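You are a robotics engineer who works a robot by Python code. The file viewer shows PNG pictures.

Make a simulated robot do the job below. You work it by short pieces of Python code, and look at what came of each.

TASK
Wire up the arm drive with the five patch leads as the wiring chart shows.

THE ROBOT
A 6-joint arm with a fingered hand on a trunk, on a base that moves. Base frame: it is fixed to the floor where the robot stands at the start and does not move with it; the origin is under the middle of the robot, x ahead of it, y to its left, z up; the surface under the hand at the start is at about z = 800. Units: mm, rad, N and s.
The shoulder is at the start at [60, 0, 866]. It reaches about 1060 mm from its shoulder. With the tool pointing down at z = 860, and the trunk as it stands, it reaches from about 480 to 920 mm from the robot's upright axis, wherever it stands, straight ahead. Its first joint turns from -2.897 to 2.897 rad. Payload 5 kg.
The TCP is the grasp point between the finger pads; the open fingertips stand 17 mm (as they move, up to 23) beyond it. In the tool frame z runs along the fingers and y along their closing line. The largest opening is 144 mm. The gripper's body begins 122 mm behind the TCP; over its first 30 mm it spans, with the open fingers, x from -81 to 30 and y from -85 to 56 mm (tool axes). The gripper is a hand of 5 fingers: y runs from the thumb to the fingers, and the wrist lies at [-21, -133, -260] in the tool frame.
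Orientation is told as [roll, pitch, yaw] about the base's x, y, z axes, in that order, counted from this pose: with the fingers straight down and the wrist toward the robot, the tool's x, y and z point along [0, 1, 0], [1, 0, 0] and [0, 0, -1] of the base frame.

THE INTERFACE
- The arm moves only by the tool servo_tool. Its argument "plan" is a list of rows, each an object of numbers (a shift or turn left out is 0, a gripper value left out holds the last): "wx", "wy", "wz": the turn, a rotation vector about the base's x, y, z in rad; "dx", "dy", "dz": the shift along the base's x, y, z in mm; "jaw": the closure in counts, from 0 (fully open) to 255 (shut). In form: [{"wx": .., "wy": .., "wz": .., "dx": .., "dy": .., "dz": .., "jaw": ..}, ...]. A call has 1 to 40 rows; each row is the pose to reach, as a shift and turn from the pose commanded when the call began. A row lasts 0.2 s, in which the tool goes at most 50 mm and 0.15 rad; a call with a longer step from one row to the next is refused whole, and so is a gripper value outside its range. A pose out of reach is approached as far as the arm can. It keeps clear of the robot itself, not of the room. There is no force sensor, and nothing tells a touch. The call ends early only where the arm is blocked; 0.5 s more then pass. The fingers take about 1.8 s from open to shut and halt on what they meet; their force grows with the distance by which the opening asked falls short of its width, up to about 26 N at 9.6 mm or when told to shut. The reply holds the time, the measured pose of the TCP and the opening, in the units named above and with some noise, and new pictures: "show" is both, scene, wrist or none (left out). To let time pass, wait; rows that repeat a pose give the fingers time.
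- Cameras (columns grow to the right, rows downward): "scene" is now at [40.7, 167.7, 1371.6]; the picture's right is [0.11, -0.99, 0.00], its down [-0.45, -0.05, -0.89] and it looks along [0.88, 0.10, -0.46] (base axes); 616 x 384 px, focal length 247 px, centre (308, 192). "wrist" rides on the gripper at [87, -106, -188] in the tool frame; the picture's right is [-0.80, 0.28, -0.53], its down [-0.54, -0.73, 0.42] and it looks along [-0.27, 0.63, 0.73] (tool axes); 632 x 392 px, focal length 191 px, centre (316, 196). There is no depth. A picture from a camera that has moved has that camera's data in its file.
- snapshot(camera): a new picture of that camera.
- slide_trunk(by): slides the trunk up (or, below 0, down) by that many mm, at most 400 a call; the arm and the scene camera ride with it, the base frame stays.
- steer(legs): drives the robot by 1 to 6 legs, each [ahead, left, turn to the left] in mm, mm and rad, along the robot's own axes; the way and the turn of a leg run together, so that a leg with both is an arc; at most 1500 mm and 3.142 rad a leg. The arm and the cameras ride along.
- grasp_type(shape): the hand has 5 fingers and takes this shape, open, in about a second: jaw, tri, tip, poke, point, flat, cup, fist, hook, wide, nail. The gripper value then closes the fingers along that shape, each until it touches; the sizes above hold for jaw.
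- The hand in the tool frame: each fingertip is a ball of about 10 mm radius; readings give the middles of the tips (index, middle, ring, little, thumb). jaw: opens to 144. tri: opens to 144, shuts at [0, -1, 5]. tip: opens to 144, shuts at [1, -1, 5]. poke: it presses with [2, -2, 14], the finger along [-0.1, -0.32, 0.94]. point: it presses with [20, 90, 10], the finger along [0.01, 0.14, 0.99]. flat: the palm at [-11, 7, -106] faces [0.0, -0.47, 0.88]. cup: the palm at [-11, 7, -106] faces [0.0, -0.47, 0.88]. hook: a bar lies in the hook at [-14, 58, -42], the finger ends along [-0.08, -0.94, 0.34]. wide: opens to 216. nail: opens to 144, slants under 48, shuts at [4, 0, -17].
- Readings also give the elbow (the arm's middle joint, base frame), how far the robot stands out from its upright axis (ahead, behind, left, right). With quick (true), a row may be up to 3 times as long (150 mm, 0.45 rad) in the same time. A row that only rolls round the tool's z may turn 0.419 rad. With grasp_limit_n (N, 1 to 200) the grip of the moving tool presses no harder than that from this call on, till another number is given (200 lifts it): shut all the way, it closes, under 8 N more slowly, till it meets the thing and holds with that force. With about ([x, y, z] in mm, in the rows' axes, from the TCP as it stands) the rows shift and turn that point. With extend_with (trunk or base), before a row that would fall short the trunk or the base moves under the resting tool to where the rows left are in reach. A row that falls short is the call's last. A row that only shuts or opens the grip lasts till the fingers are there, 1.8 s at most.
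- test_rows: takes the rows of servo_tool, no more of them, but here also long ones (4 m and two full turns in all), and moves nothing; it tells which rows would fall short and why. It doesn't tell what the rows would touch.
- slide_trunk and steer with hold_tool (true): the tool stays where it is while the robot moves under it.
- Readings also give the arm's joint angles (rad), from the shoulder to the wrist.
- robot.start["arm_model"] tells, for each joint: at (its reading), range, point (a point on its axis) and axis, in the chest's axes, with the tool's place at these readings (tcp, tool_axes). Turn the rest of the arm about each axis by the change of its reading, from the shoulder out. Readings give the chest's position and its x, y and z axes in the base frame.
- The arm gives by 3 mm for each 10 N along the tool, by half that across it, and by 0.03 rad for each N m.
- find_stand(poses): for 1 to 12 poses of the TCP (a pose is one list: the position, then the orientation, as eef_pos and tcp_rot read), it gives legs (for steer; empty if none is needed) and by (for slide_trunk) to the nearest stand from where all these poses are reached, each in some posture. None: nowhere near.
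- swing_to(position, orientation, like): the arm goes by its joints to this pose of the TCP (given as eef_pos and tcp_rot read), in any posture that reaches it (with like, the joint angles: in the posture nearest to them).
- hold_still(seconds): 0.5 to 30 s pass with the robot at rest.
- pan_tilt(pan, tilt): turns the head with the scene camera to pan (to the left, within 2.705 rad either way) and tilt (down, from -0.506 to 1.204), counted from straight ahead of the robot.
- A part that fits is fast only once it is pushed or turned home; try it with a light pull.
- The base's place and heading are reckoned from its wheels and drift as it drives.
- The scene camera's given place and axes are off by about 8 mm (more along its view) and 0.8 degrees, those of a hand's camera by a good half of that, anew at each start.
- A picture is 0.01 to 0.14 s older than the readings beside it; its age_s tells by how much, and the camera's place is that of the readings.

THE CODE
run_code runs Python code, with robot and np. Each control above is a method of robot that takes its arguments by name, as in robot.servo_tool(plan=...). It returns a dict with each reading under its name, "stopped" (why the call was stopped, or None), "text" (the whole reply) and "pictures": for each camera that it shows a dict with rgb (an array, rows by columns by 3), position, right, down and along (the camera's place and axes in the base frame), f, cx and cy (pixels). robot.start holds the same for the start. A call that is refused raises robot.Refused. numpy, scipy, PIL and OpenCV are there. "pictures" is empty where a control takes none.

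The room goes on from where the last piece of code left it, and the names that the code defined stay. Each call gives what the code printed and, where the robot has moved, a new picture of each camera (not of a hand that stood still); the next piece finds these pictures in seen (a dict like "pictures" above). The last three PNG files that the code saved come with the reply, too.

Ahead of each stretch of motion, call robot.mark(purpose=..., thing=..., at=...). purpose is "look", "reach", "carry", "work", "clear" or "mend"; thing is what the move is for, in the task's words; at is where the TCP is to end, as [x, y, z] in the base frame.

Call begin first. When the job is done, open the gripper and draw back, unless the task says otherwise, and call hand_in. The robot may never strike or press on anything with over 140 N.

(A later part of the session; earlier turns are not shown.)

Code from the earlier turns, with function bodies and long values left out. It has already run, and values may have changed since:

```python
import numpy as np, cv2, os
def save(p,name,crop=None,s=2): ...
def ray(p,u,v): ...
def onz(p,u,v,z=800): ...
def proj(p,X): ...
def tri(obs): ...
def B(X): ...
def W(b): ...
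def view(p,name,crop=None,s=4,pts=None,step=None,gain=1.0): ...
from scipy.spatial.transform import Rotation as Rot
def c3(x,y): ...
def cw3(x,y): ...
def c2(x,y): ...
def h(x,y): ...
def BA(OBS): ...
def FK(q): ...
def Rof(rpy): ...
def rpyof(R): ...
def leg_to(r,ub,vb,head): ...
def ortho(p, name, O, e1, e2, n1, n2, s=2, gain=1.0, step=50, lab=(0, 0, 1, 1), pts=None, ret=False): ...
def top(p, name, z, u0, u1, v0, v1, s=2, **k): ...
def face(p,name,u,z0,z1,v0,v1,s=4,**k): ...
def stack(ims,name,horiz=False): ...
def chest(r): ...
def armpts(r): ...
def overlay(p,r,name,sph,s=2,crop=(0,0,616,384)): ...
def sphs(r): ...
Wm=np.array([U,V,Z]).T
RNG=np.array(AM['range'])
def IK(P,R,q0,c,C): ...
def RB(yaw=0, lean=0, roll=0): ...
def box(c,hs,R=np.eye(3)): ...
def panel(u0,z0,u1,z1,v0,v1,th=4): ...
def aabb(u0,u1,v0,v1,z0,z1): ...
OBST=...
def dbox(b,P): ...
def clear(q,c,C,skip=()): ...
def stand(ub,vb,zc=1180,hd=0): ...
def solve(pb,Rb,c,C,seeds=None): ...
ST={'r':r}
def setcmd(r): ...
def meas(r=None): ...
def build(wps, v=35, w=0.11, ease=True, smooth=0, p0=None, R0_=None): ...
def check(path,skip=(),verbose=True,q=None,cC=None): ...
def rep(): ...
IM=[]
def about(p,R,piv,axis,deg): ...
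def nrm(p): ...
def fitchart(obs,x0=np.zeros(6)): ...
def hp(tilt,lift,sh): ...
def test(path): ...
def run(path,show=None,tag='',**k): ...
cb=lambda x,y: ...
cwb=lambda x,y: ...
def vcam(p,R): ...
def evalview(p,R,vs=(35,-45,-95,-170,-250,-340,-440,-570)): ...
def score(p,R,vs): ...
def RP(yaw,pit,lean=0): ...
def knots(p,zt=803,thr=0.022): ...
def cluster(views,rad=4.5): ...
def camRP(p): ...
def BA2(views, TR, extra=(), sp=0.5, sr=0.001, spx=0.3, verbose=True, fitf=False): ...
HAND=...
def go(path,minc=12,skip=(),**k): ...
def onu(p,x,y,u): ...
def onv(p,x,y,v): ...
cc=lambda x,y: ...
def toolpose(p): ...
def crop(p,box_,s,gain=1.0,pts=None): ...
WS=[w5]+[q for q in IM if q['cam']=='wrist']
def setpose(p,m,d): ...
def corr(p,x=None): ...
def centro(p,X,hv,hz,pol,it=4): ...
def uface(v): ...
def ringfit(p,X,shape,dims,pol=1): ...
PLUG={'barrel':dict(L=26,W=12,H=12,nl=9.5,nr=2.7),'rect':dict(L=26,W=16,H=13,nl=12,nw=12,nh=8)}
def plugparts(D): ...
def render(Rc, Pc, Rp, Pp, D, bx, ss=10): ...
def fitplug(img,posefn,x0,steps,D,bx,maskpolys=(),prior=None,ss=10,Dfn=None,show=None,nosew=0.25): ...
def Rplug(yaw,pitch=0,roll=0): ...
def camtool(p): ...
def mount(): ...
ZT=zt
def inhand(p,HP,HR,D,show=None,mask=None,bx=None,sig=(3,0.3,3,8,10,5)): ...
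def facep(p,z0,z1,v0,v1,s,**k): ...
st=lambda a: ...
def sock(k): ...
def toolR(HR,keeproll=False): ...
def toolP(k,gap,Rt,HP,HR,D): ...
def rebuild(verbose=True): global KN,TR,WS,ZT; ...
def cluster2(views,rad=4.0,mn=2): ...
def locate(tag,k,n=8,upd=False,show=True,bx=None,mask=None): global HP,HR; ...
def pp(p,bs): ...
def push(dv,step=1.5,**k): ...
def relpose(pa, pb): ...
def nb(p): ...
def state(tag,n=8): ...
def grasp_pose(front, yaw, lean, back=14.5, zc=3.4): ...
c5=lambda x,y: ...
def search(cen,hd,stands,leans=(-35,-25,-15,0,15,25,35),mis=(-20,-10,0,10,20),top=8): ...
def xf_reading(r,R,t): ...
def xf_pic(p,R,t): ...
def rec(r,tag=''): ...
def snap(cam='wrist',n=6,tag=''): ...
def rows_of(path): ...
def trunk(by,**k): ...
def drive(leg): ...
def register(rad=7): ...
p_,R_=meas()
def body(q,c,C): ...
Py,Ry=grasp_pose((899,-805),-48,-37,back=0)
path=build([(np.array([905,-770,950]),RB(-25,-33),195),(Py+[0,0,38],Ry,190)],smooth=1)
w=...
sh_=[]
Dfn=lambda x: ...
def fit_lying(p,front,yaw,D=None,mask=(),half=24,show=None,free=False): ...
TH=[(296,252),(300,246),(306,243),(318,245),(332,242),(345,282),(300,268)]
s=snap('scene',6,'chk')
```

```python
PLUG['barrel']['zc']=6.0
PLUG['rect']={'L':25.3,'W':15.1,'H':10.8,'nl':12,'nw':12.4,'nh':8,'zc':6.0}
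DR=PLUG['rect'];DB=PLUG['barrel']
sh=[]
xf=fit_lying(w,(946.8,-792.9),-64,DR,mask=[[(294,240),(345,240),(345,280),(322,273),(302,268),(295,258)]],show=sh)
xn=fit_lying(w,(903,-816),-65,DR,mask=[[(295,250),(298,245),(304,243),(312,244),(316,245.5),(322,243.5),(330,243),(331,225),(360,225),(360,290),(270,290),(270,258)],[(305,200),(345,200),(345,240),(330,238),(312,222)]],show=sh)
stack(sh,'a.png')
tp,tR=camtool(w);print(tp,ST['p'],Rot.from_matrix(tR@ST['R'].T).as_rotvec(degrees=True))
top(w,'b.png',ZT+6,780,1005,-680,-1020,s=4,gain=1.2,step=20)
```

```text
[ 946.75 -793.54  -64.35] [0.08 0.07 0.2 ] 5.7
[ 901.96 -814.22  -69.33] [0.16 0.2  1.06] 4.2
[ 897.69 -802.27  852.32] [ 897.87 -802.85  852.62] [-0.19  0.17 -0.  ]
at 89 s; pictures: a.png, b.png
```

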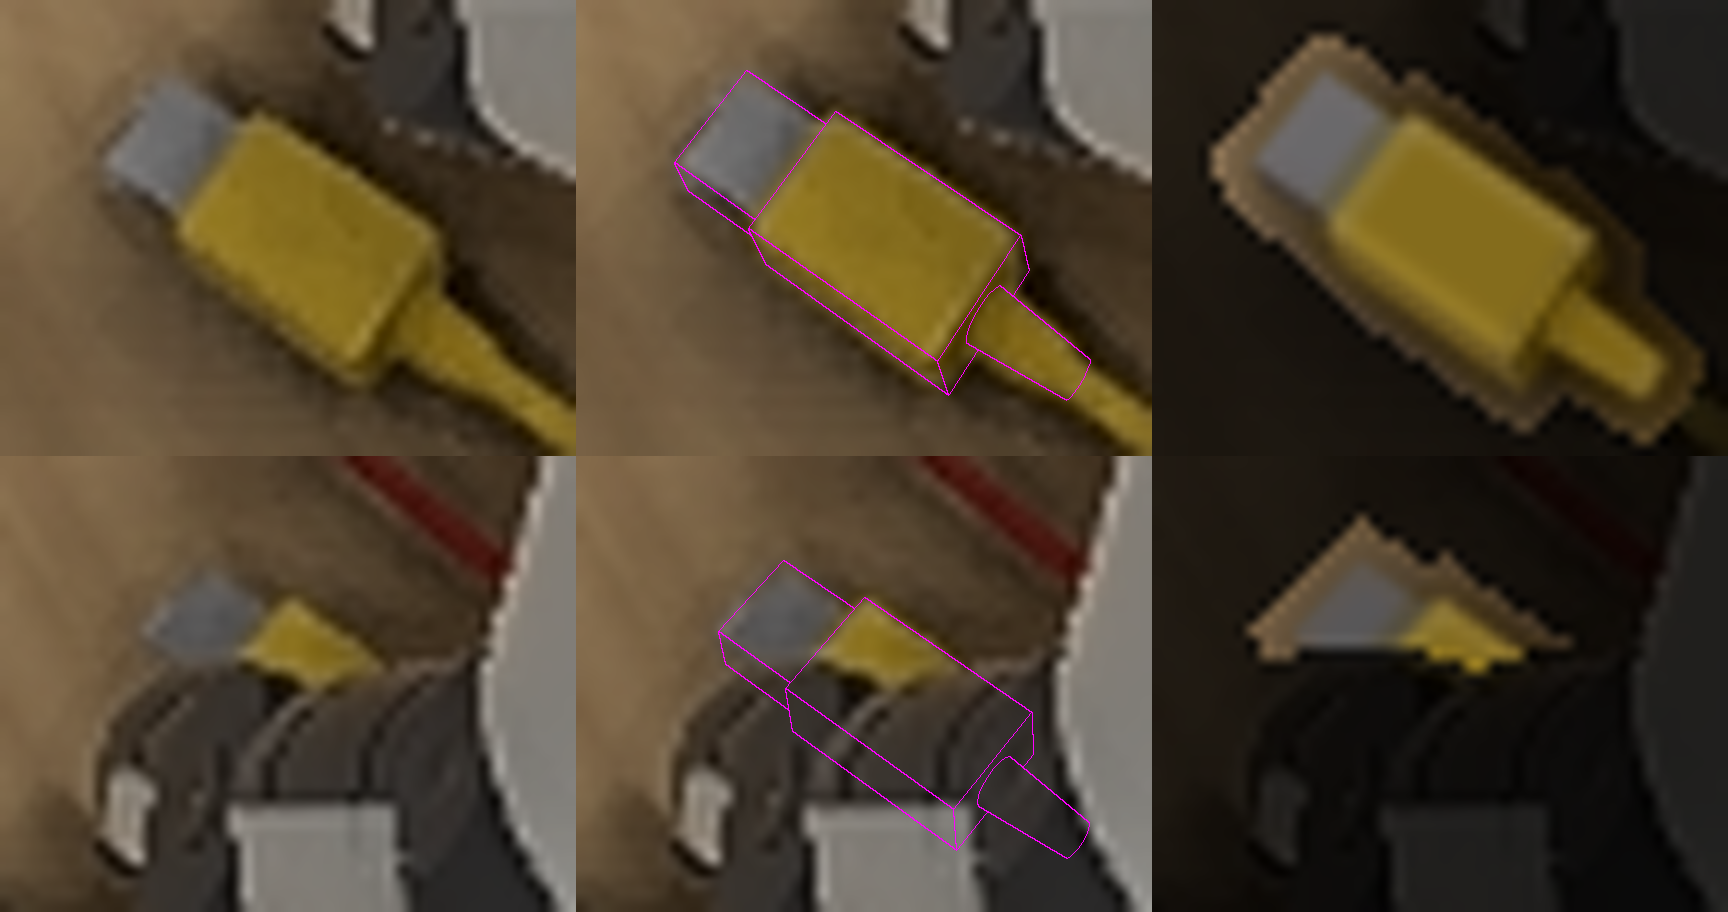

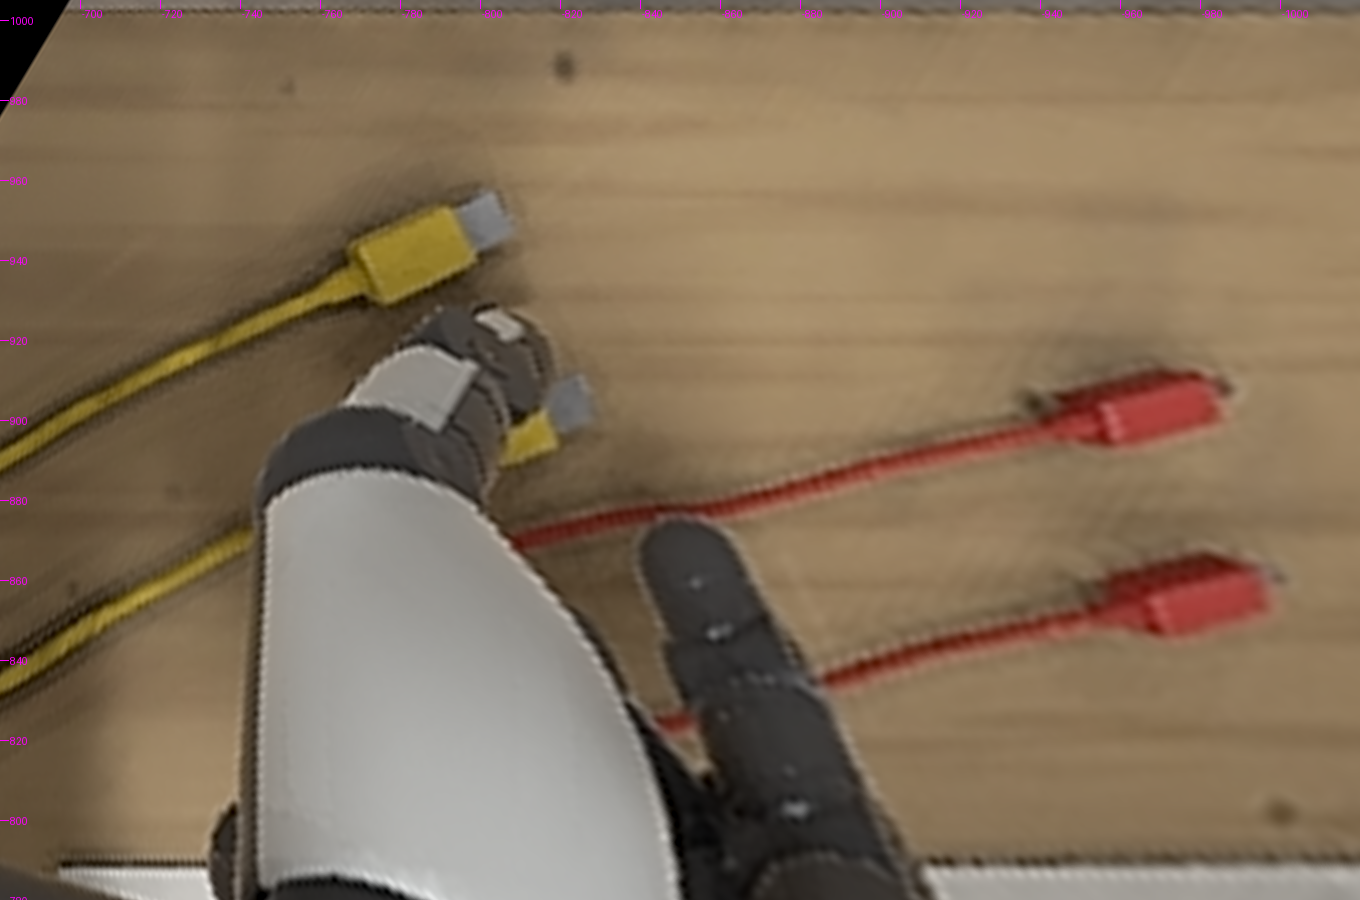

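```python
hdn=-68;cen=np.array(xn[:2])-13.5*np.array([np.cos(np.radians(hdn)),np.sin(np.radians(hdn))]);print(cen)
c_,C_=chest(ST['r']);q0=np.array(ST['r']['joint angles'])
for yaw in (-48,-53,-58,-63,-68):
    for lean in (-30,-37,-44):
      for roll in (0,8,):
        p,R=grasp_pose(cen,yaw,lean,back=0)
        if roll: R=RB(yaw,lean,roll)
        q,e=IK(W(p),Wm@R,q0,c_,C_);print(yaw,lean,roll,round(e,3),np.round(q,2),clear(q,c_,C_,('plat','foot2'))[:3])
print(OBST['wall'],OBST['chart2'])
```

```text
[ 896.91 -801.7 ]
-48 -30 0 0.0 [ 0.25  1.36  0.    0.75 -1.29  1.44  2.34] [(15, 'wall', 'cam'), (24, 'chart', 'upper'), (36, 'gus2a', 'hand')]
-48 -30 8 0.0 [ 0.28  1.25  0.    0.92 -1.16  1.24  2.45] [(28, 'gus2a', 'hand'), (38, 'wall', 'cam'), (45, 'gus2a2', 'hand')]
-48 -37 0 0.0 [ 0.23  1.32  0.    0.89 -1.39  1.35  2.58] [(32, 'gus2a', 'hand'), (33, 'wall', 'cam'), (39, 'chart', 'upper')]
-48 -37 8 0.0 [ 0.26  1.23  0.    1.03 -1.28  1.17  2.7 ] [(25, 'gus2a', 'hand'), (45, 'gus2a2', 'hand'), (55, 'wall', 'cam')]
-48 -44 0 0.0 [ 0.21  1.31  0.    0.98 -1.5   1.31  2.8 ] [(29, 'gus2a', 'hand'), (43, 'chart', 'upper'), (50, 'gus2a2', 'hand')]
-48 -44 8 0.0 [ 0.24  1.22  0.    1.1  -1.42  1.14  2.93] [(24, 'gus2a', 'hand'), (45, 'gus2a2', 'hand'), (63, 'motc', 'flange')]
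-53 -30 0 0.0 [ 0.24  1.47  0.    0.54 -1.31  1.6   2.25] [(-10, 'chart', 'upper'), (7, 'wall', 'cam'), (43, 'gus2a', 'hand')]
-53 -30 8 0.0 [ 0.28  1.31  0.    0.8  -1.16  1.37  2.43] [(32, 'wall', 'cam'), (35, 'gus2a', 'hand'), (39, 'chart', 'upper')]
-53 -37 0 0.0 [ 0.22  1.4   0.    0.73 -1.38  1.49  2.5 ] [(12, 'chart', 'upper'), (23, 'wall', 'cam'), (41, 'gus2a', 'hand')]
-53 -37 8 0.0 [ 0.25  1.28  0.    0.91 -1.26  1.29  2.66] [(34, 'gus2a', 'hand'), (47, 'wall', 'cam'), (50, 'chart', 'upper')]
-53 -44 0 0.0 [ 0.2   1.38  0.    0.83 -1.48  1.44  2.72] [(19, 'chart', 'upper'), (38, 'gus2a', 'hand'), (38, 'wall', 'cam')]
-53 -44 8 0.0 [ 0.23  1.28  0.    0.98 -1.38  1.26  2.87] [(33, 'gus2a', 'hand'), (52, 'chart', 'upper'), (54, 'gus2a2', 'hand')]
-58 -30 0 0.024 [ 0.24  1.62  0.    0.25 -1.35  1.81  2.12] [(-48, 'chart', 'upper'), (6, 'wall', 'cam'), (48, 'gus2a', 'hand')]
-58 -30 8 0.0 [ 0.27  1.4   0.    0.64 -1.17  1.51  2.38] [(12, 'chart', 'upper'), (26, 'wall', 'cam'), (43, 'gus2a', 'hand')]
-58 -37 0 0.0 [ 0.22  1.53  0.    0.48 -1.39  1.67  2.38] [(-28, 'chart', 'upper'), (13, 'wall', 'cam'), (49, 'gus2a', 'hand')]
-58 -37 8 0.0 [ 0.24  1.36  0.    0.77 -1.25  1.42  2.61] [(27, 'chart', 'upper'), (39, 'wall', 'cam'), (43, 'gus2a', 'hand')]
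-58 -44 0 0.0 [ 0.19  1.48  0.    0.63 -1.47  1.59  2.61] [(-14, 'chart', 'upper'), (27, 'wall', 'cam'), (47, 'gus2a', 'hand')]
-58 -44 8 0.0 [ 0.22  1.35  0.    0.85 -1.36  1.38  2.81] [(29, 'chart', 'upper'), (40, 'gus2a', 'hand'), (52, 'wall', 'cam')]
-63 -30 0 0.078 [ 0.24  1.63  0.    0.23 -1.35  1.89  2.14] [(-48, 'chart', 'upper'), (16, 'wall', 'cam'), (37, 'gus2a', 'hand')]
-63 -30 8 0.0 [ 0.27  1.54  0.    0.36 -1.21  1.71  2.28] [(-35, 'chart', 'upper'), (20, 'wall', 'cam'), (51, 'gus2a', 'hand')]
-63 -37 0 0.039 [ 0.21  1.66  0.    0.23 -1.43  1.85  2.27] [(-43, 'chart', 'upper'), (16, 'wall', 'cam'), (42, 'gus2a', 'hand')]
-63 -37 8 0.0 [ 0.24  1.46  0.    0.57 -1.26  1.57  2.53] [(-6, 'chart', 'upper'), (32, 'wall', 'cam'), (45, 'gus2a', 'hand')]
-63 -44 0 0.015 [ 0.19  1.66  0.    0.29 -1.5   1.8   2.43] [(-44, 'chart', 'upper'), (20, 'wall', 'cam'), (44, 'gus2a', 'hand')]
-63 -44 8 0.0 [ 0.21  1.44  0.    0.66 -1.35  1.53  2.73] [(-1, 'chart', 'upper'), (39, 'gus2a', 'hand'), (42, 'wall', 'cam')]
-68 -30 0 0.135 [ 0.24  1.62  0.    0.23 -1.34  1.96  2.17] [(-48, 'chart', 'upper'), (22, 'gus2a', 'hand'), (27, 'wall', 'cam')]
-68 -30 8 0.044 [ 0.27  1.61  0.    0.23 -1.23  1.84  2.25] [(-50, 'chart', 'upper'), (28, 'wall', 'cam'), (37, 'gus2a', 'hand')]
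-68 -37 0 0.101 [ 0.22  1.65  0.    0.23 -1.42  1.93  2.29] [(-44, 'chart', 'upper'), (26, 'gus2a', 'hand'), (27, 'wall', 'cam')]
-68 -37 8 0.017 [ 0.24  1.62  0.    0.26 -1.31  1.79  2.4 ] [(-48, 'chart', 'upper'), (29, 'wall', 'cam'), (39, 'gus2a', 'hand')]
-68 -44 0 0.078 [ 0.19  1.68  0.    0.23 -1.51  1.91  2.4 ] [(-46, 'chart', 'upper'), (28, 'gus2a', 'hand'), (29, 'wall', 'cam')]
-68 -44 8 0.0 [ 0.21  1.64  0.    0.29 -1.39  1.76  2.54] [(-45, 'chart', 'upper'), (32, 'wall', 'wrist'), (40, 'gus2a', 'hand')]
(array([1103., -500., 1500.]), array([  97., 2500., 1500.]), array([[1., 0., 0.],
       [0., 1., 0.],
       [0., 0., 1.]])) (array([ 674.73, -901.  ,  933.  ]), array([  2.  , 211.  , 151.45]), array([[ 0.86,  0.  ,  0.5 ],
       [ 0.  ,  1.  ,  0.  ],
       [-0.5 ,  0.  ,  0.86]]))
at 89 s; pictures: none, as the robot has not moved
```

```python
Py,Ry=grasp_pose(cen-0.8*np.array([np.cos(np.radians(hdn)),np.sin(np.radians(hdn))]),-50,-39,back=0)
off=tp-ST['p'];print(Py,off)
Pc=Py-off+[0,0,0.4]
robot.mark(purpose='reach',thing='yellow lead, first plug',at=W(Pc).tolist())
path=build([(Pc+[0,0,16],Ry,207,14),(Pc,Ry,207,6)])
go(path,skip=('plat','foot2'))
w=state('yellow2')
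sh=[];view(w,'a.png',(270,190,370,270),s=12,gain=1.2)
```

```text
[ 894.19 -797.62  814.42] [-0.18  0.58 -0.3 ]
rows 6 maxdq 0.04 qend [ 0.22  1.34  0.    0.86 -1.41  1.39  2.62] bad [] {'wall': (31, 'cam', 0), 'gus2a': (35, 'hand', 4), 'gus2a2': (52, 'hand', 0), 'chart': (32, 'upper', 5)}
t 91.1 pos [ 894.06 -798.69  816.7 ] err [-0.32 -0.49  1.58] rot err(deg) [-0.48 -0.26 -0.05] w 26.1 q [0.216, 1.339, 0.0, 0.867, -1.417, 1.389, 2.627]
BA [ 896.08 -796.37  818.3 ] BA-cmd [1.7  1.83 3.18] eef-cmd [-0.32 -0.49  1.58] fk-cmd [-0.16  1.19  0.78] tips [0.0, 23.3, 5.8] [1.0, -22.6, 4.3]
at 91 s; pictures: scene, wrist, a.png
```

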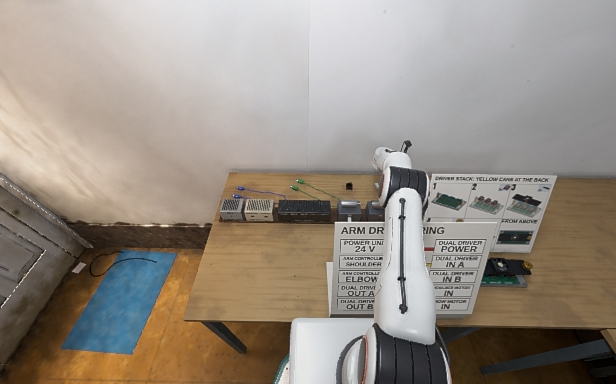

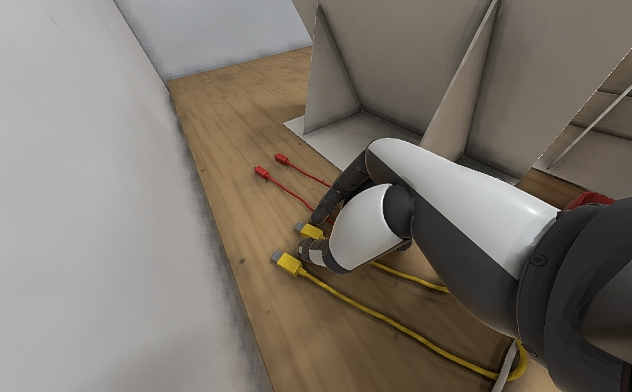

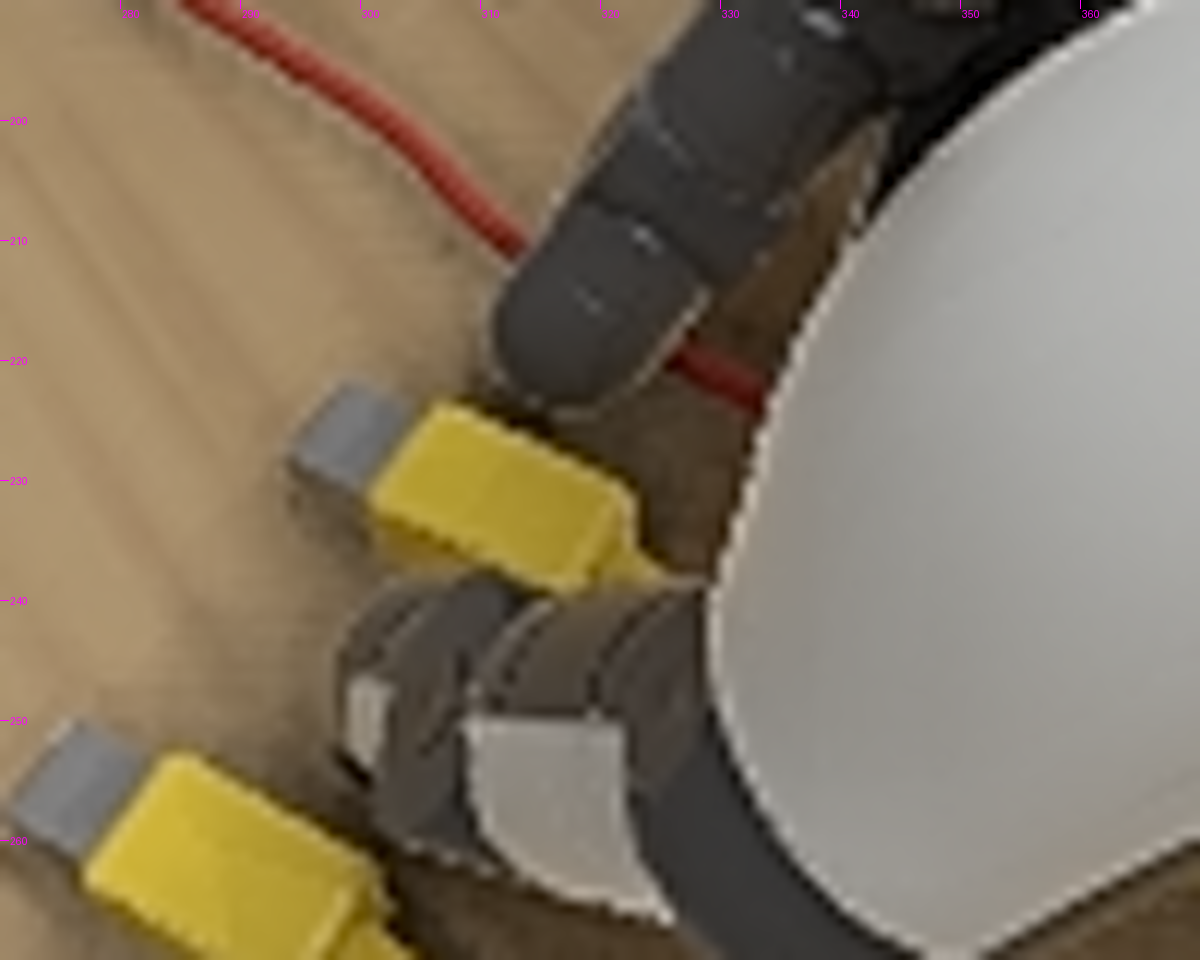

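```python
tp,tR=camtool(w)
MK2=[[(297,246),(299,241),(304,237.5),(312,237.5),(317,239.5),(322,238.5),(329,237.5),(330,225),(360,225),(360,290),(270,290),(270,246)],[(310,214),(311,221),(314,224),(319,224),(325,220),(335,205),(320,200)]]
sh=[];xn2=fit_lying(w,xn[:2],xn[2],DR,mask=MK2,show=sh)
ft=np.array(ST['r']['fingertips']);I_=tp+tR@ft[0];T_=tp+tR@ft[4];print('index',I_,'thumb',T_,'ZT',ZT)
Rp=Rplug(xn2[2]);Pp=np.r_[xn2[:2],ZT+6];print('in plug frame',Rp.T@(I_-Pp),Rp.T@(T_-Pp))
q=corr(w)
for px in [(287,190.5),(303,202),(312,211),(327,219.5),(333,222.5)]: print(B(onz(q,*px,ZT+2.25)))
stack([sh[0],top(w,None,ZT+2.25,850,930,-770,-880,s=10,step=10,gain=1.3,pts=[(I_[1],I_[0]),(T_[1],T_[0])])],'a.png')
```

```text
[ 903.5  -814.77  -65.01] [0.1  0.08 0.32] 5.3
index [ 880.54 -814.13  813.84] thumb [ 915.68 -784.59  815.6 ] ZT 799.7989563442919
in plug frame [-10.28 -20.53   8.04] [-22.2  23.8   9.8]
[ 886.5  -899.57  802.05]
[ 878.16 -861.18  802.05]
[ 876.52 -837.61  802.05]
[ 867.73 -811.66  802.05]
[ 864.03 -802.46  802.05]
at 91 s; pictures: a.png
```

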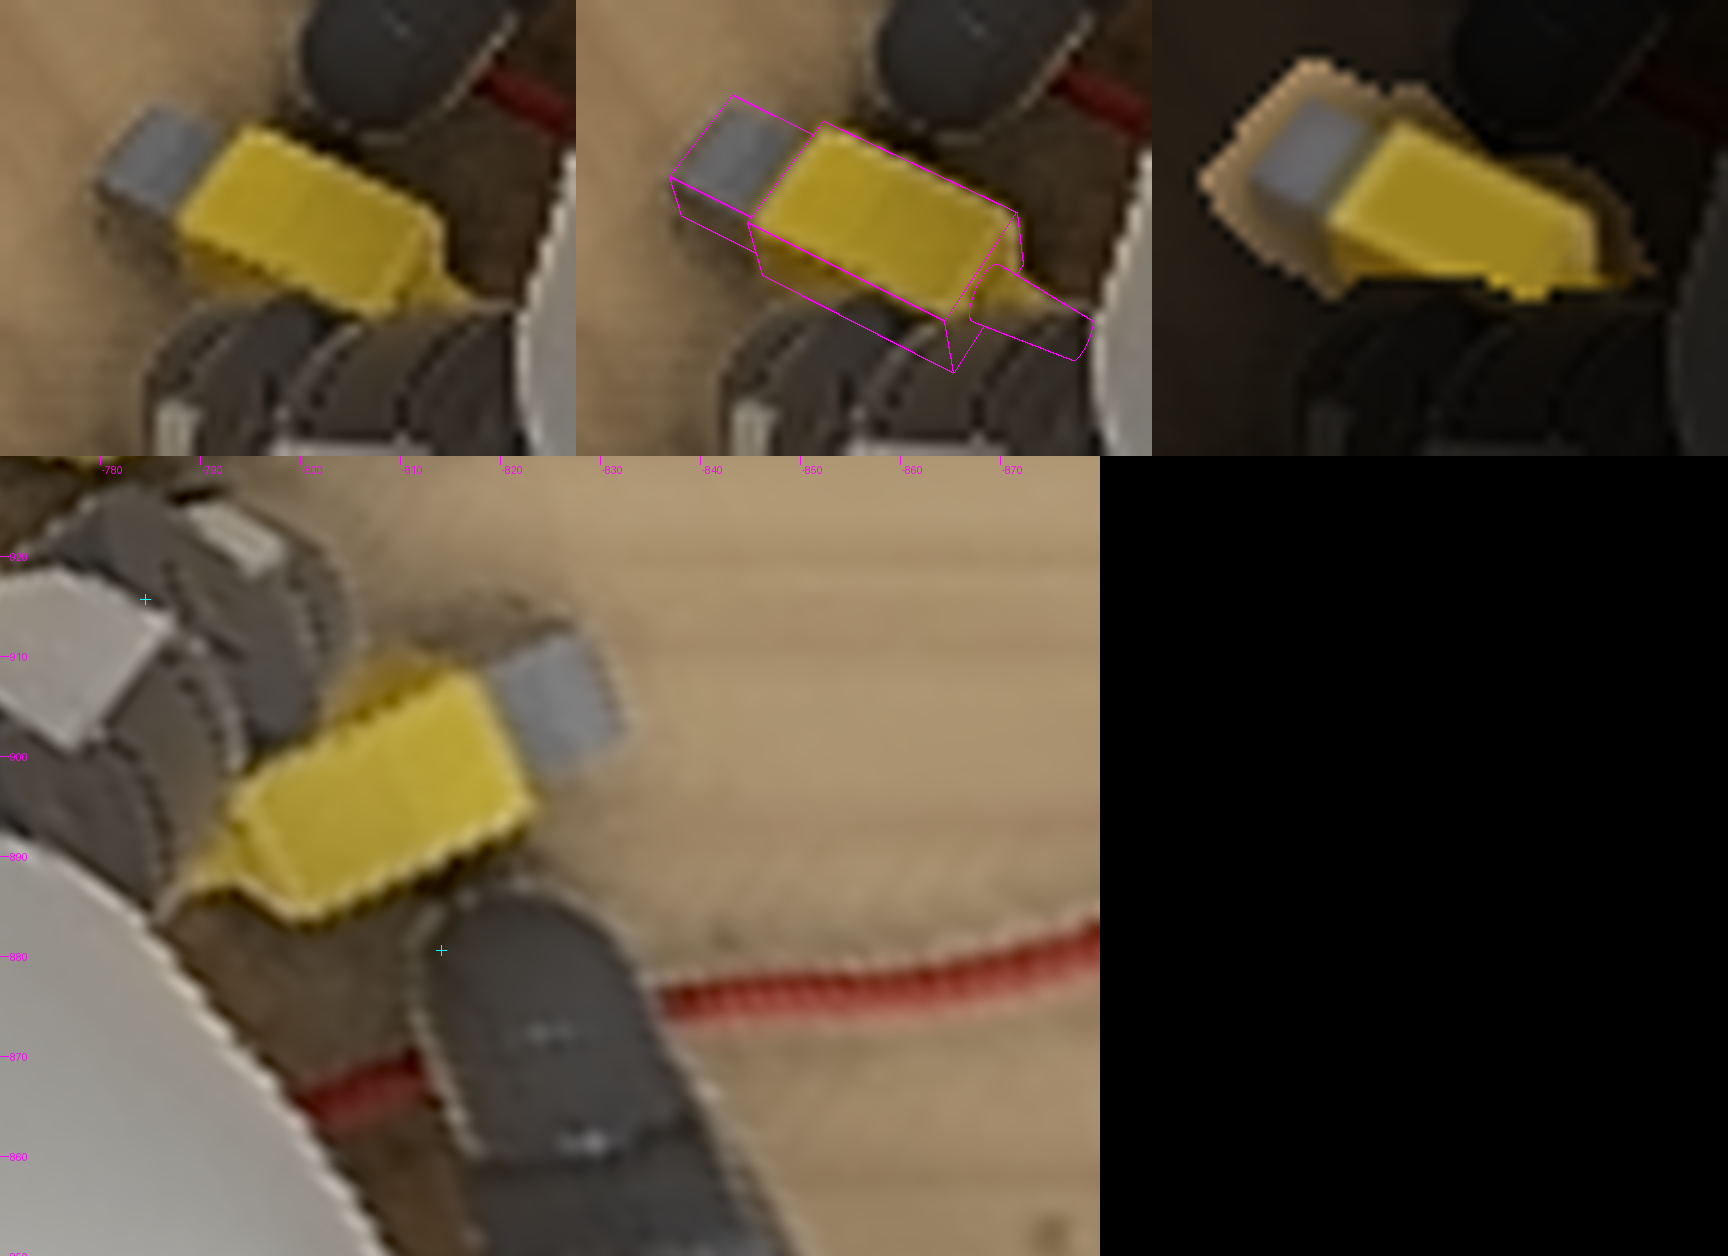

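```python
w_prev=w
push([1.1,-2.3,-2.2],step=1.7)
w=state('yellow3')
sh=[];xn3=fit_lying(w,xn2[:2],xn2[2],DR,mask=MK2,show=sh)
tp,tR=camtool(w);ft=np.array(ST['r']['fingertips']);I_=tp+tR@ft[0];T_=tp+tR@ft[4];print('index',I_,'thumb',T_,'ZT',ZT)
Rp=Rplug(xn3[2]);Pp=np.r_[xn3[:2],ZT+6];print('in plug frame',Rp.T@(I_-Pp),Rp.T@(T_-Pp))
MF=[[(296,238),(345,238),(345,280),(322,268),(302,262),(297,252)]]
for ww in (w_prev,w): fit_lying(ww,xf[:2],xf[2],DR,mask=MF,show=sh)
stack(sh,'a.png')
```

```text
t 92.0 pos [ 896.83 -800.87  814.9 ] err [ 1.35 -0.37  1.98] rot err(deg) [-0.37 -0.39  0.01] w 26.8 q [0.22, 1.349, 0.0, 0.848, -1.414, 1.388, 2.62]
BA [ 898.06 -799.4   816.14] BA-cmd [2.59 1.1  3.22] eef-cmd [ 1.35 -0.37  1.98] fk-cmd [1.36 1.04 2.21] tips [0.6, 15.5, 3.7] [1.9, -20.0, 2.7]
[ 906.89 -813.86  -59.6 ] [0.08 0.08 0.28] 5.1
index [ 887.98 -811.5   813.68] thumb [ 915.45 -789.02  815.25] ZT 799.7078423858435
in plug frame [-11.61 -15.13   7.97] [-17.09  19.95   9.54]
[ 947.61 -794.57  -64.43] [0.07 0.07 0.2 ] 5.9
[ 947.78 -794.52  -64.19] [0.07 0.06 0.2 ] 5.5
at 92 s; pictures: scene, wrist, a.png
```

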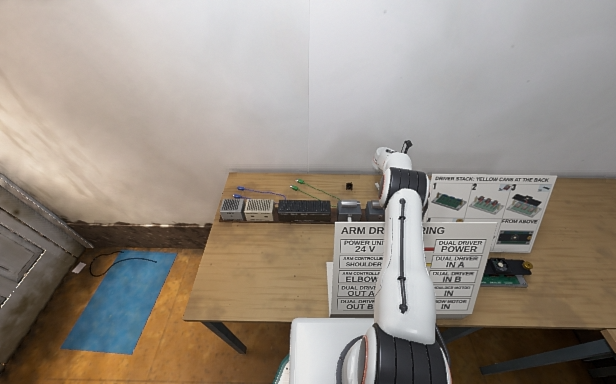

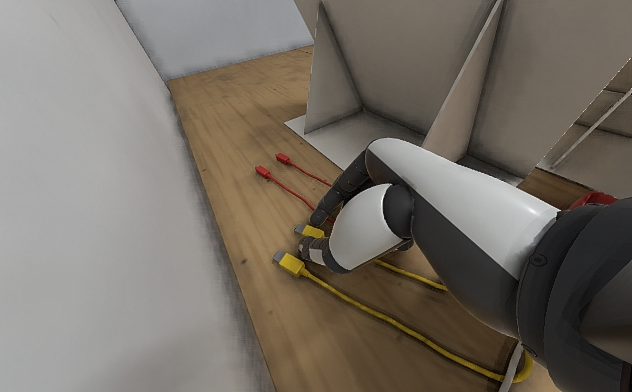

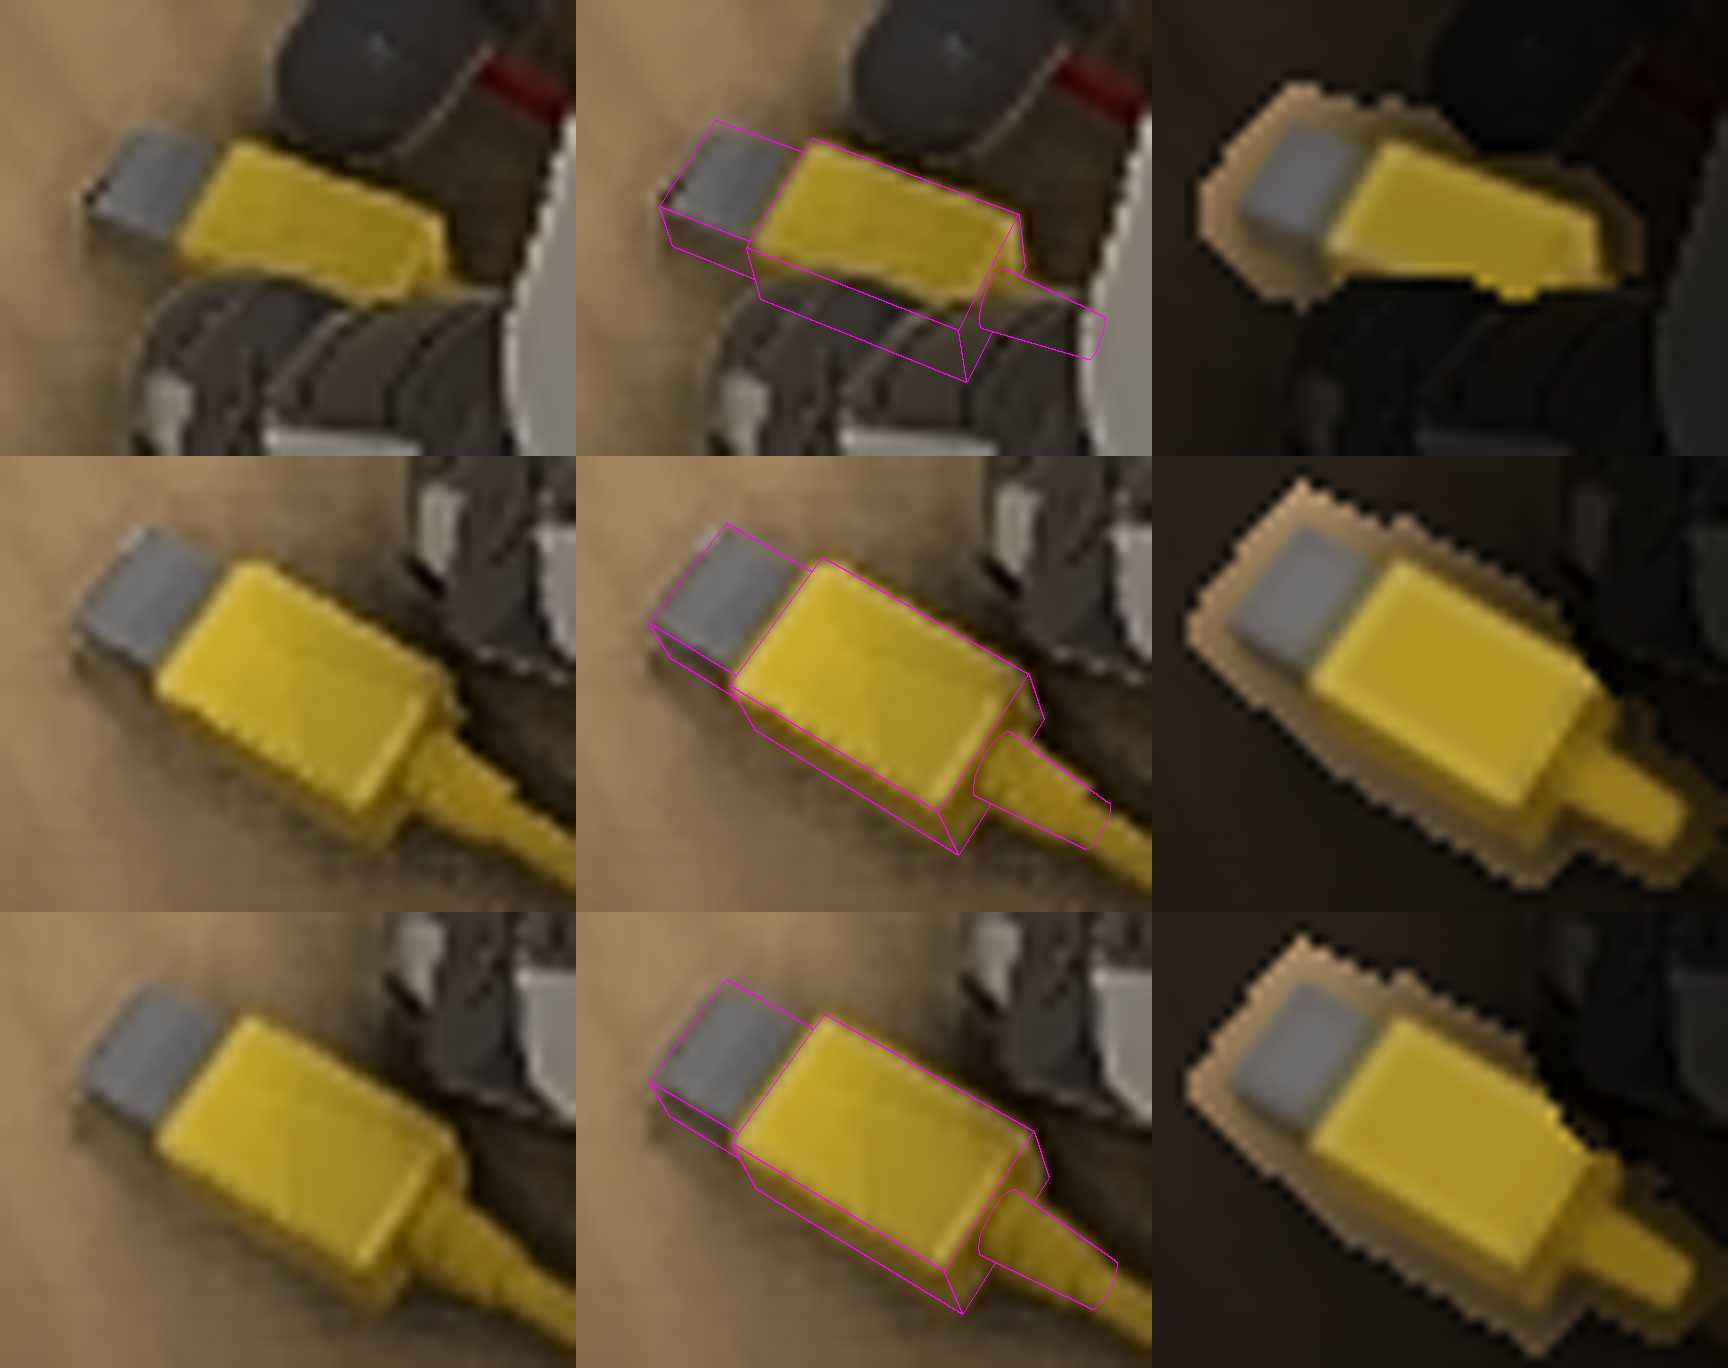

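```python
p0=ST['p'].copy()
run([(p0+[0,0,1.0],ST['R'],225),(p0+[0,0,1.5],ST['R'],245),(p0+[0,0,1.5],ST['R'],255),(p0+[0,0,1.5],ST['R'],255)])
w=state('yellow4');wg=w
view(w,'a.png',(270,190,370,270),s=12,gain=1.2)
```

```text
t 93.6 pos [ 896.12 -801.3   815.5 ] err [ 0.65 -0.8   1.08] rot err(deg) [-0.41 -0.34  0.01] w 18.5 q [0.22, 1.349, 0.0, 0.848, -1.417, 1.391, 2.618]
BA [ 897.87 -800.33  816.09] BA-cmd [2.39 0.17 1.67] eef-cmd [ 0.65 -0.8   1.08] fk-cmd [0.8  0.25 1.15] tips [1.7, 14.7, 4.1] [1.4, -16.2, 2.6]
at 94 s; pictures: scene, wrist, a.png
```

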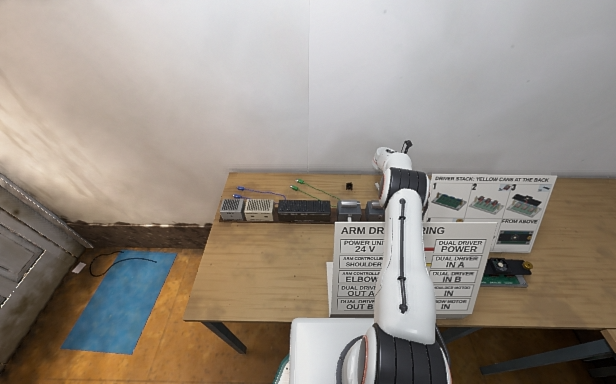

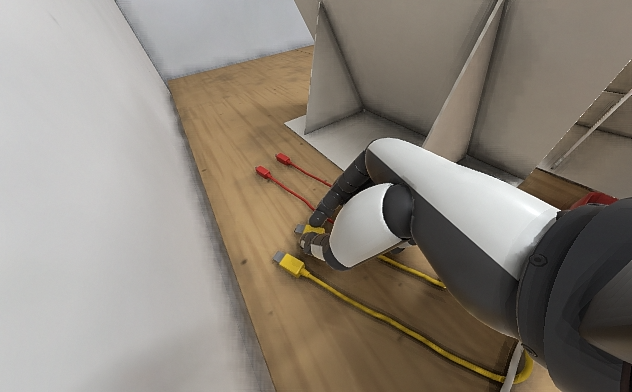

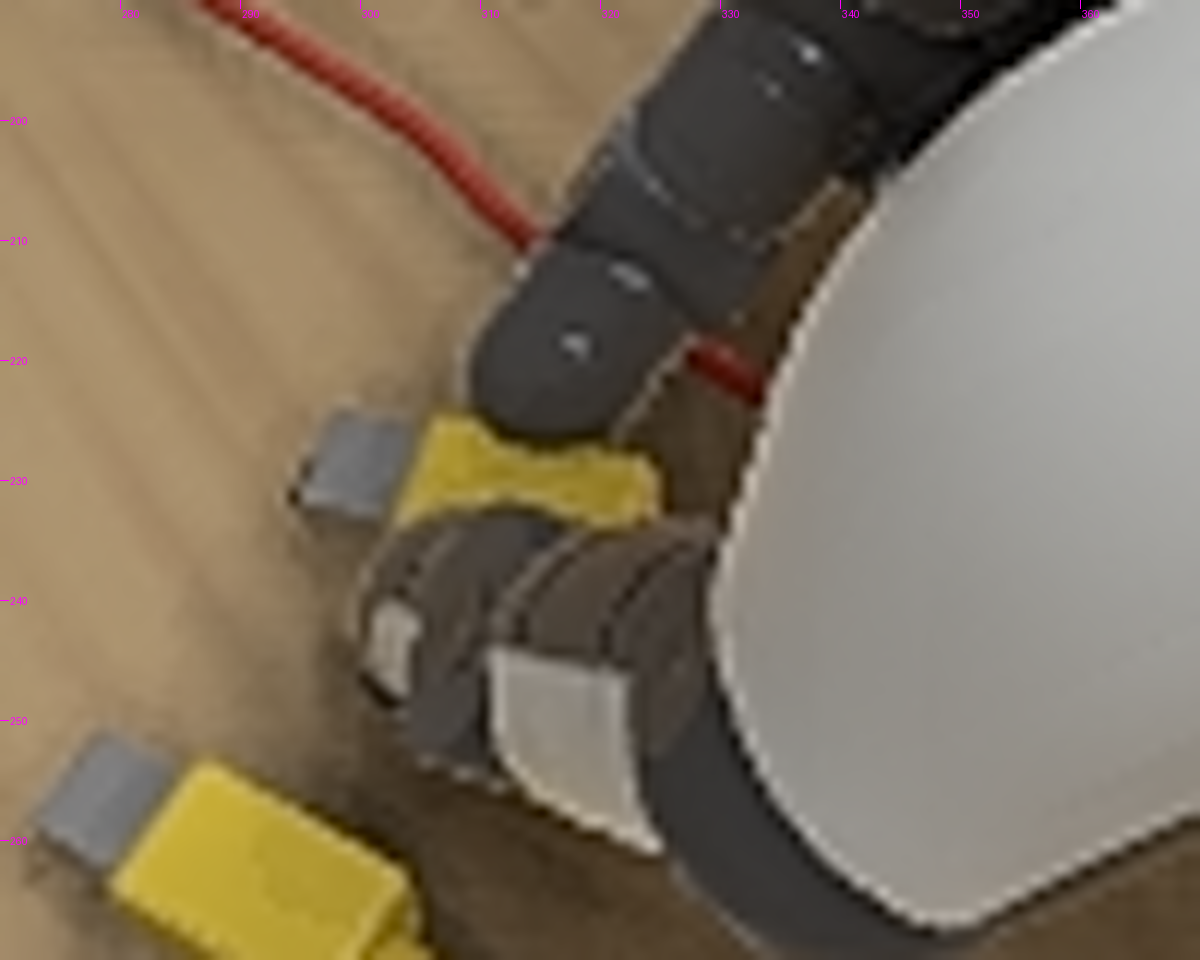

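```python
for p in IM:
    if p['cam']=='wrist' and 'r' in p and p['r'].get('shape')=='tip': print(p['tag'],p['r']['width'],p['r']['fingertips'][0],p['r']['fingertips'][4])
MG=[[(309,219),(309.5,223),(312,226),(316,227.2),(321,226.5),(325,221),(335,205),(320,200)],[(299,240),(301,236),(305,233.2),(311,231.8),(316,232.3),(319,234),(324,233.2),(330,232.5),(331,225),(360,225),(360,290),(270,290),(270,246)]]
def fit_grip(p,x0,D,mask,lift=(1.0,1.0),pit=2.0,roll=4,show=None,bx=(286,212,334,246)):
    q=corr(p);x0=np.r_[x0[:3],lift[0],0,0]
    pf=lambda x:(q['Rb'],q['Pb'],Rplug(x[2],x[4],x[5]),np.array([x[0],x[1],ZT+D['zc']+x[3]])+[0,0,Rplug(x[2],x[4],x[5])[2,0]*13])
    x,sd,e=fitplug(p['rgb'],pf,x0,[.25,.25,1,.25,1,2],D,bx,mask,prior=(x0,[6,6,12,lift[1],pit,roll]),show=show,nosew=0.7 if 'nw' in D else 0.25)
    tp,tR=camtool(p);_,_,R,P=pf(x);HP=tR.T@(P-tp);HR=tR.T@R
    print(x,sd,'e %.1f'%e,'\nHP',HP,'centre',HP-HR[:,0]*13,'axis',HR[:,0]);return HP,HR
sh=[];HP,HR=fit_grip(w,[908,-812,-50],DR,MG,show=sh);fit_grip(w,[908,-812,-50],DR,MG,lift=(1,5),pit=6,roll=10,show=sh);stack(sh,'a.png')
```

```text
driver 29.1 [0.2, 24.2, 5.4] [0.3, -26.9, 4.5]
driver2 29.1 [0.2, 24.2, 5.4] [0.3, -26.9, 4.5]
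whiteB 32.8 [0.2, 25.9, 4.9] [0.0, -28.1, 4.3]
whiteB_down 26.2 [1.9, 22.0, 5.5] [-0.2, -22.1, 4.1]
whiteB_grip 19.0 [2.3, 14.6, 4.4] [1.0, -14.9, 1.9]
whiteB_lift 18.3 [2.3, 14.6, 4.4] [1.0, -14.9, 1.9]
whiteB_hover 18.6 [2.3, 14.6, 4.4] [1.0, -14.9, 1.9]
whiteB_near 18.6 [2.3, 14.6, 4.4] [1.0, -14.9, 1.9]
whiteB_in1 18.2 [2.3, 14.6, 4.4] [1.0, -14.9, 1.9]
whiteB_in2 17.9 [2.3, 14.6, 4.4] [-0.4, -14.1, 1.7]
whiteB_back 17.9 [2.3, 14.6, 4.4] [1.6, -14.0, 2.7]
whiteB_in3 17.9 [2.3, 14.6, 4.4] [-0.3, -14.3, 1.9]
whiteB_in4 17.9 [2.3, 14.6, 4.4] [-0.3, -14.3, 1.9]
whiteB_in5 17.9 [2.3, 14.6, 4.4] [-0.3, -14.3, 1.9]
whiteB_in6 17.9 [2.3, 14.6, 4.4] [-0.3, -14.3, 1.9]
whiteB_in7 17.9 [2.3, 14.6, 4.4] [-0.3, -14.3, 1.9]
whiteB_in8 17.9 [2.3, 14.6, 4.4] [-0.3, -14.3, 1.9]
whiteB_pull 17.9 [2.3, 14.6, 4.4] [2.7, -13.8, 2.1]
whiteB_done 33.0 [0.9, 26.3, 5.7] [0.0, -28.6, 4.5]
whiteA 28.9 [0.8, 24.3, 5.6] [-0.2, -26.0, 3.9]
stand1 28.9 [0.8, 24.3, 5.6] [-0.2, -26.0, 3.9]
yellow1 36.0 [1.3, 28.1, 5.7] [-0.1, -30.1, 4.3]
yellow2 26.1 [0.0, 23.3, 5.8] [1.0, -22.6, 4.3]
yellow3 26.8 [0.6, 15.5, 3.7] [1.9, -20.0, 2.7]
yellow4 18.5 [1.7, 14.7, 4.1] [1.4, -16.2, 2.6]
[ 906.44 -813.79  -51.89    0.97    1.4    -1.03] [0.23 0.4  0.79 0.51 1.27 2.44] e 4.6 
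HP [ 5.92  2.02 17.69] centre [-3.9   1.63  9.19] axis [0.76 0.03 0.65]
[ 905.98 -814.52  -53.07    0.16    3.2    -3.22] [0.21 0.47 0.9  0.88 1.46 2.09] e 4.6 
HP [ 5.36  2.84 18.8 ] centre [-4.18  2.19  9.99] axis [0.73 0.05 0.68]
at 94 s; pictures: a.png
```

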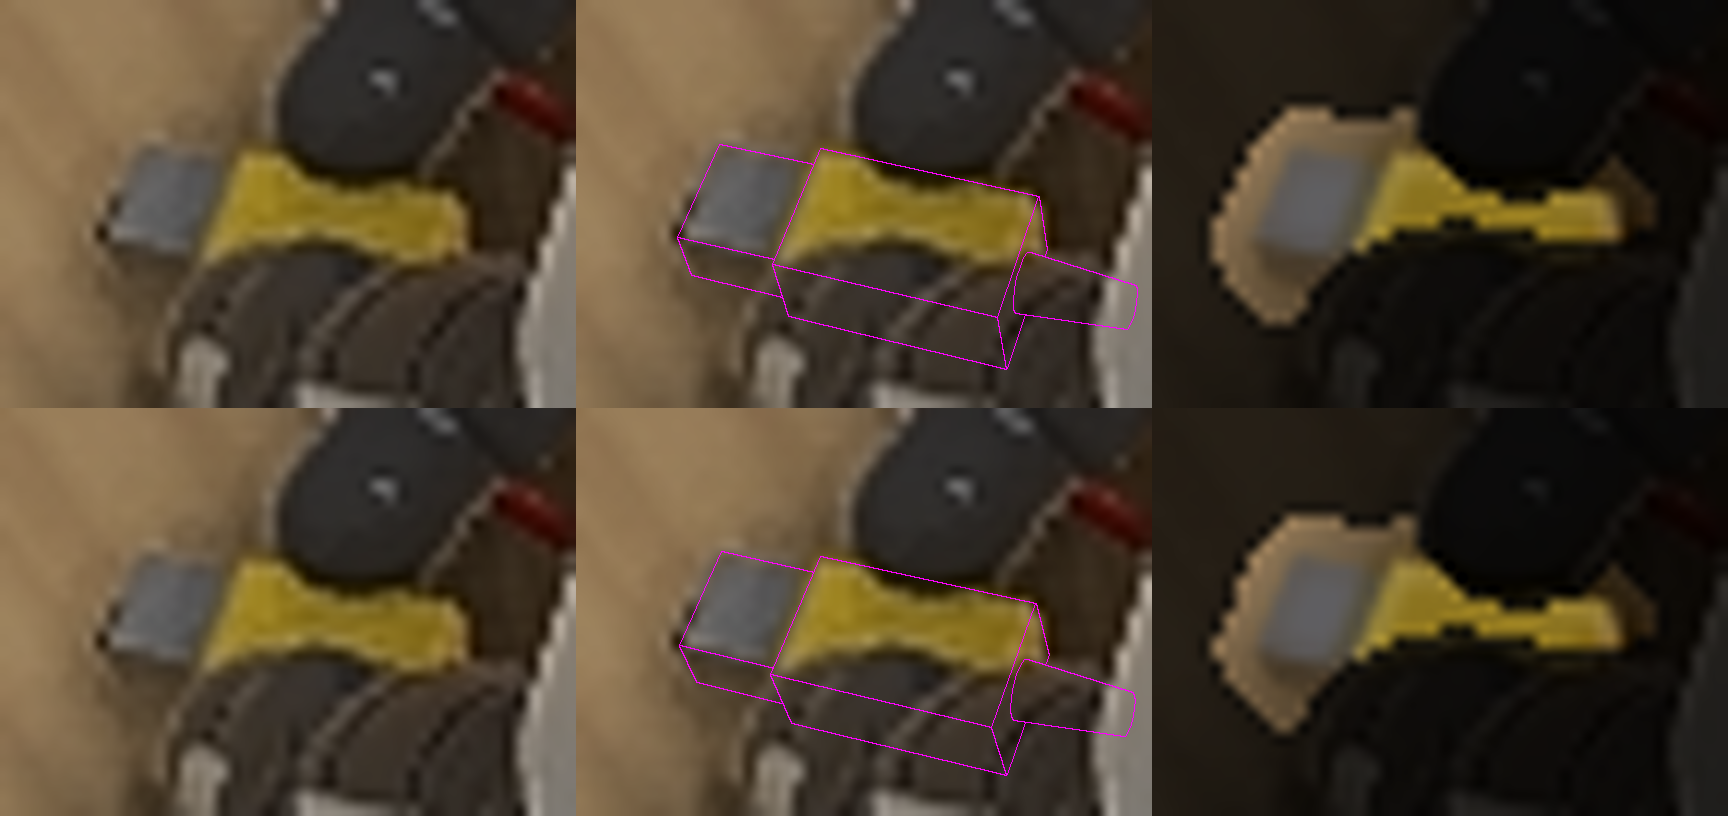

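```python
robot.mark(purpose='carry',thing='yellow lead, first plug',at=W([690,-222,850]).tolist())
p0=ST['p'].copy()
path=build([(p0+[0,0,12],ST['R'],255,6),(p0+[-18,35,60],ST['R'],255,20)],smooth=1)
go(path,skip=('plat','foot2'))
w=state('yellow5')
sh=[];inhand(w,HP,HR,DR,sh,MG,(286,212,334,246),sig=(1.5,0.5,1.5,8,10,5));stack([sh[0],crop(w,(270,190,370,270),12,1.2)],'a.png')
```

```text
rows 7 maxdq 0.07 qend [ 0.18  1.14  0.    1.09 -1.41  1.4   2.66] bad [] {'chart': (31, 'upper', 0), 'wall': (32, 'cam', 0), 'gus2a': (35, 'hand', 0), 'gus2a2': (54, 'hand', 0)}
t 95.5 pos [ 877.63 -764.83  874.3 ] err [ 0.15  0.67 -0.12] rot err(deg) [-0.39 -0.1   0.01] w 0.2 q [0.175, 1.14, 0.0, 1.098, -1.415, 1.405, 2.667]
BA [ 878.73 -763.65  874.93] BA-cmd [1.25 1.85 0.51] eef-cmd [ 0.15  0.67 -0.12] fk-cmd [-0.36  0.69 -1.11] tips [2.3, 9.7, 6.3] [0.3, -10.0, 3.3]
inhand d [ 1.03  0.5  -1.44 -5.57 -2.49  1.55] sd [0.45 0.41 0.92 3.11 5.42 3.86] e 5.4 tip [16.59  5.28 23.12]
at 95 s; pictures: scene, wrist, a.png
```

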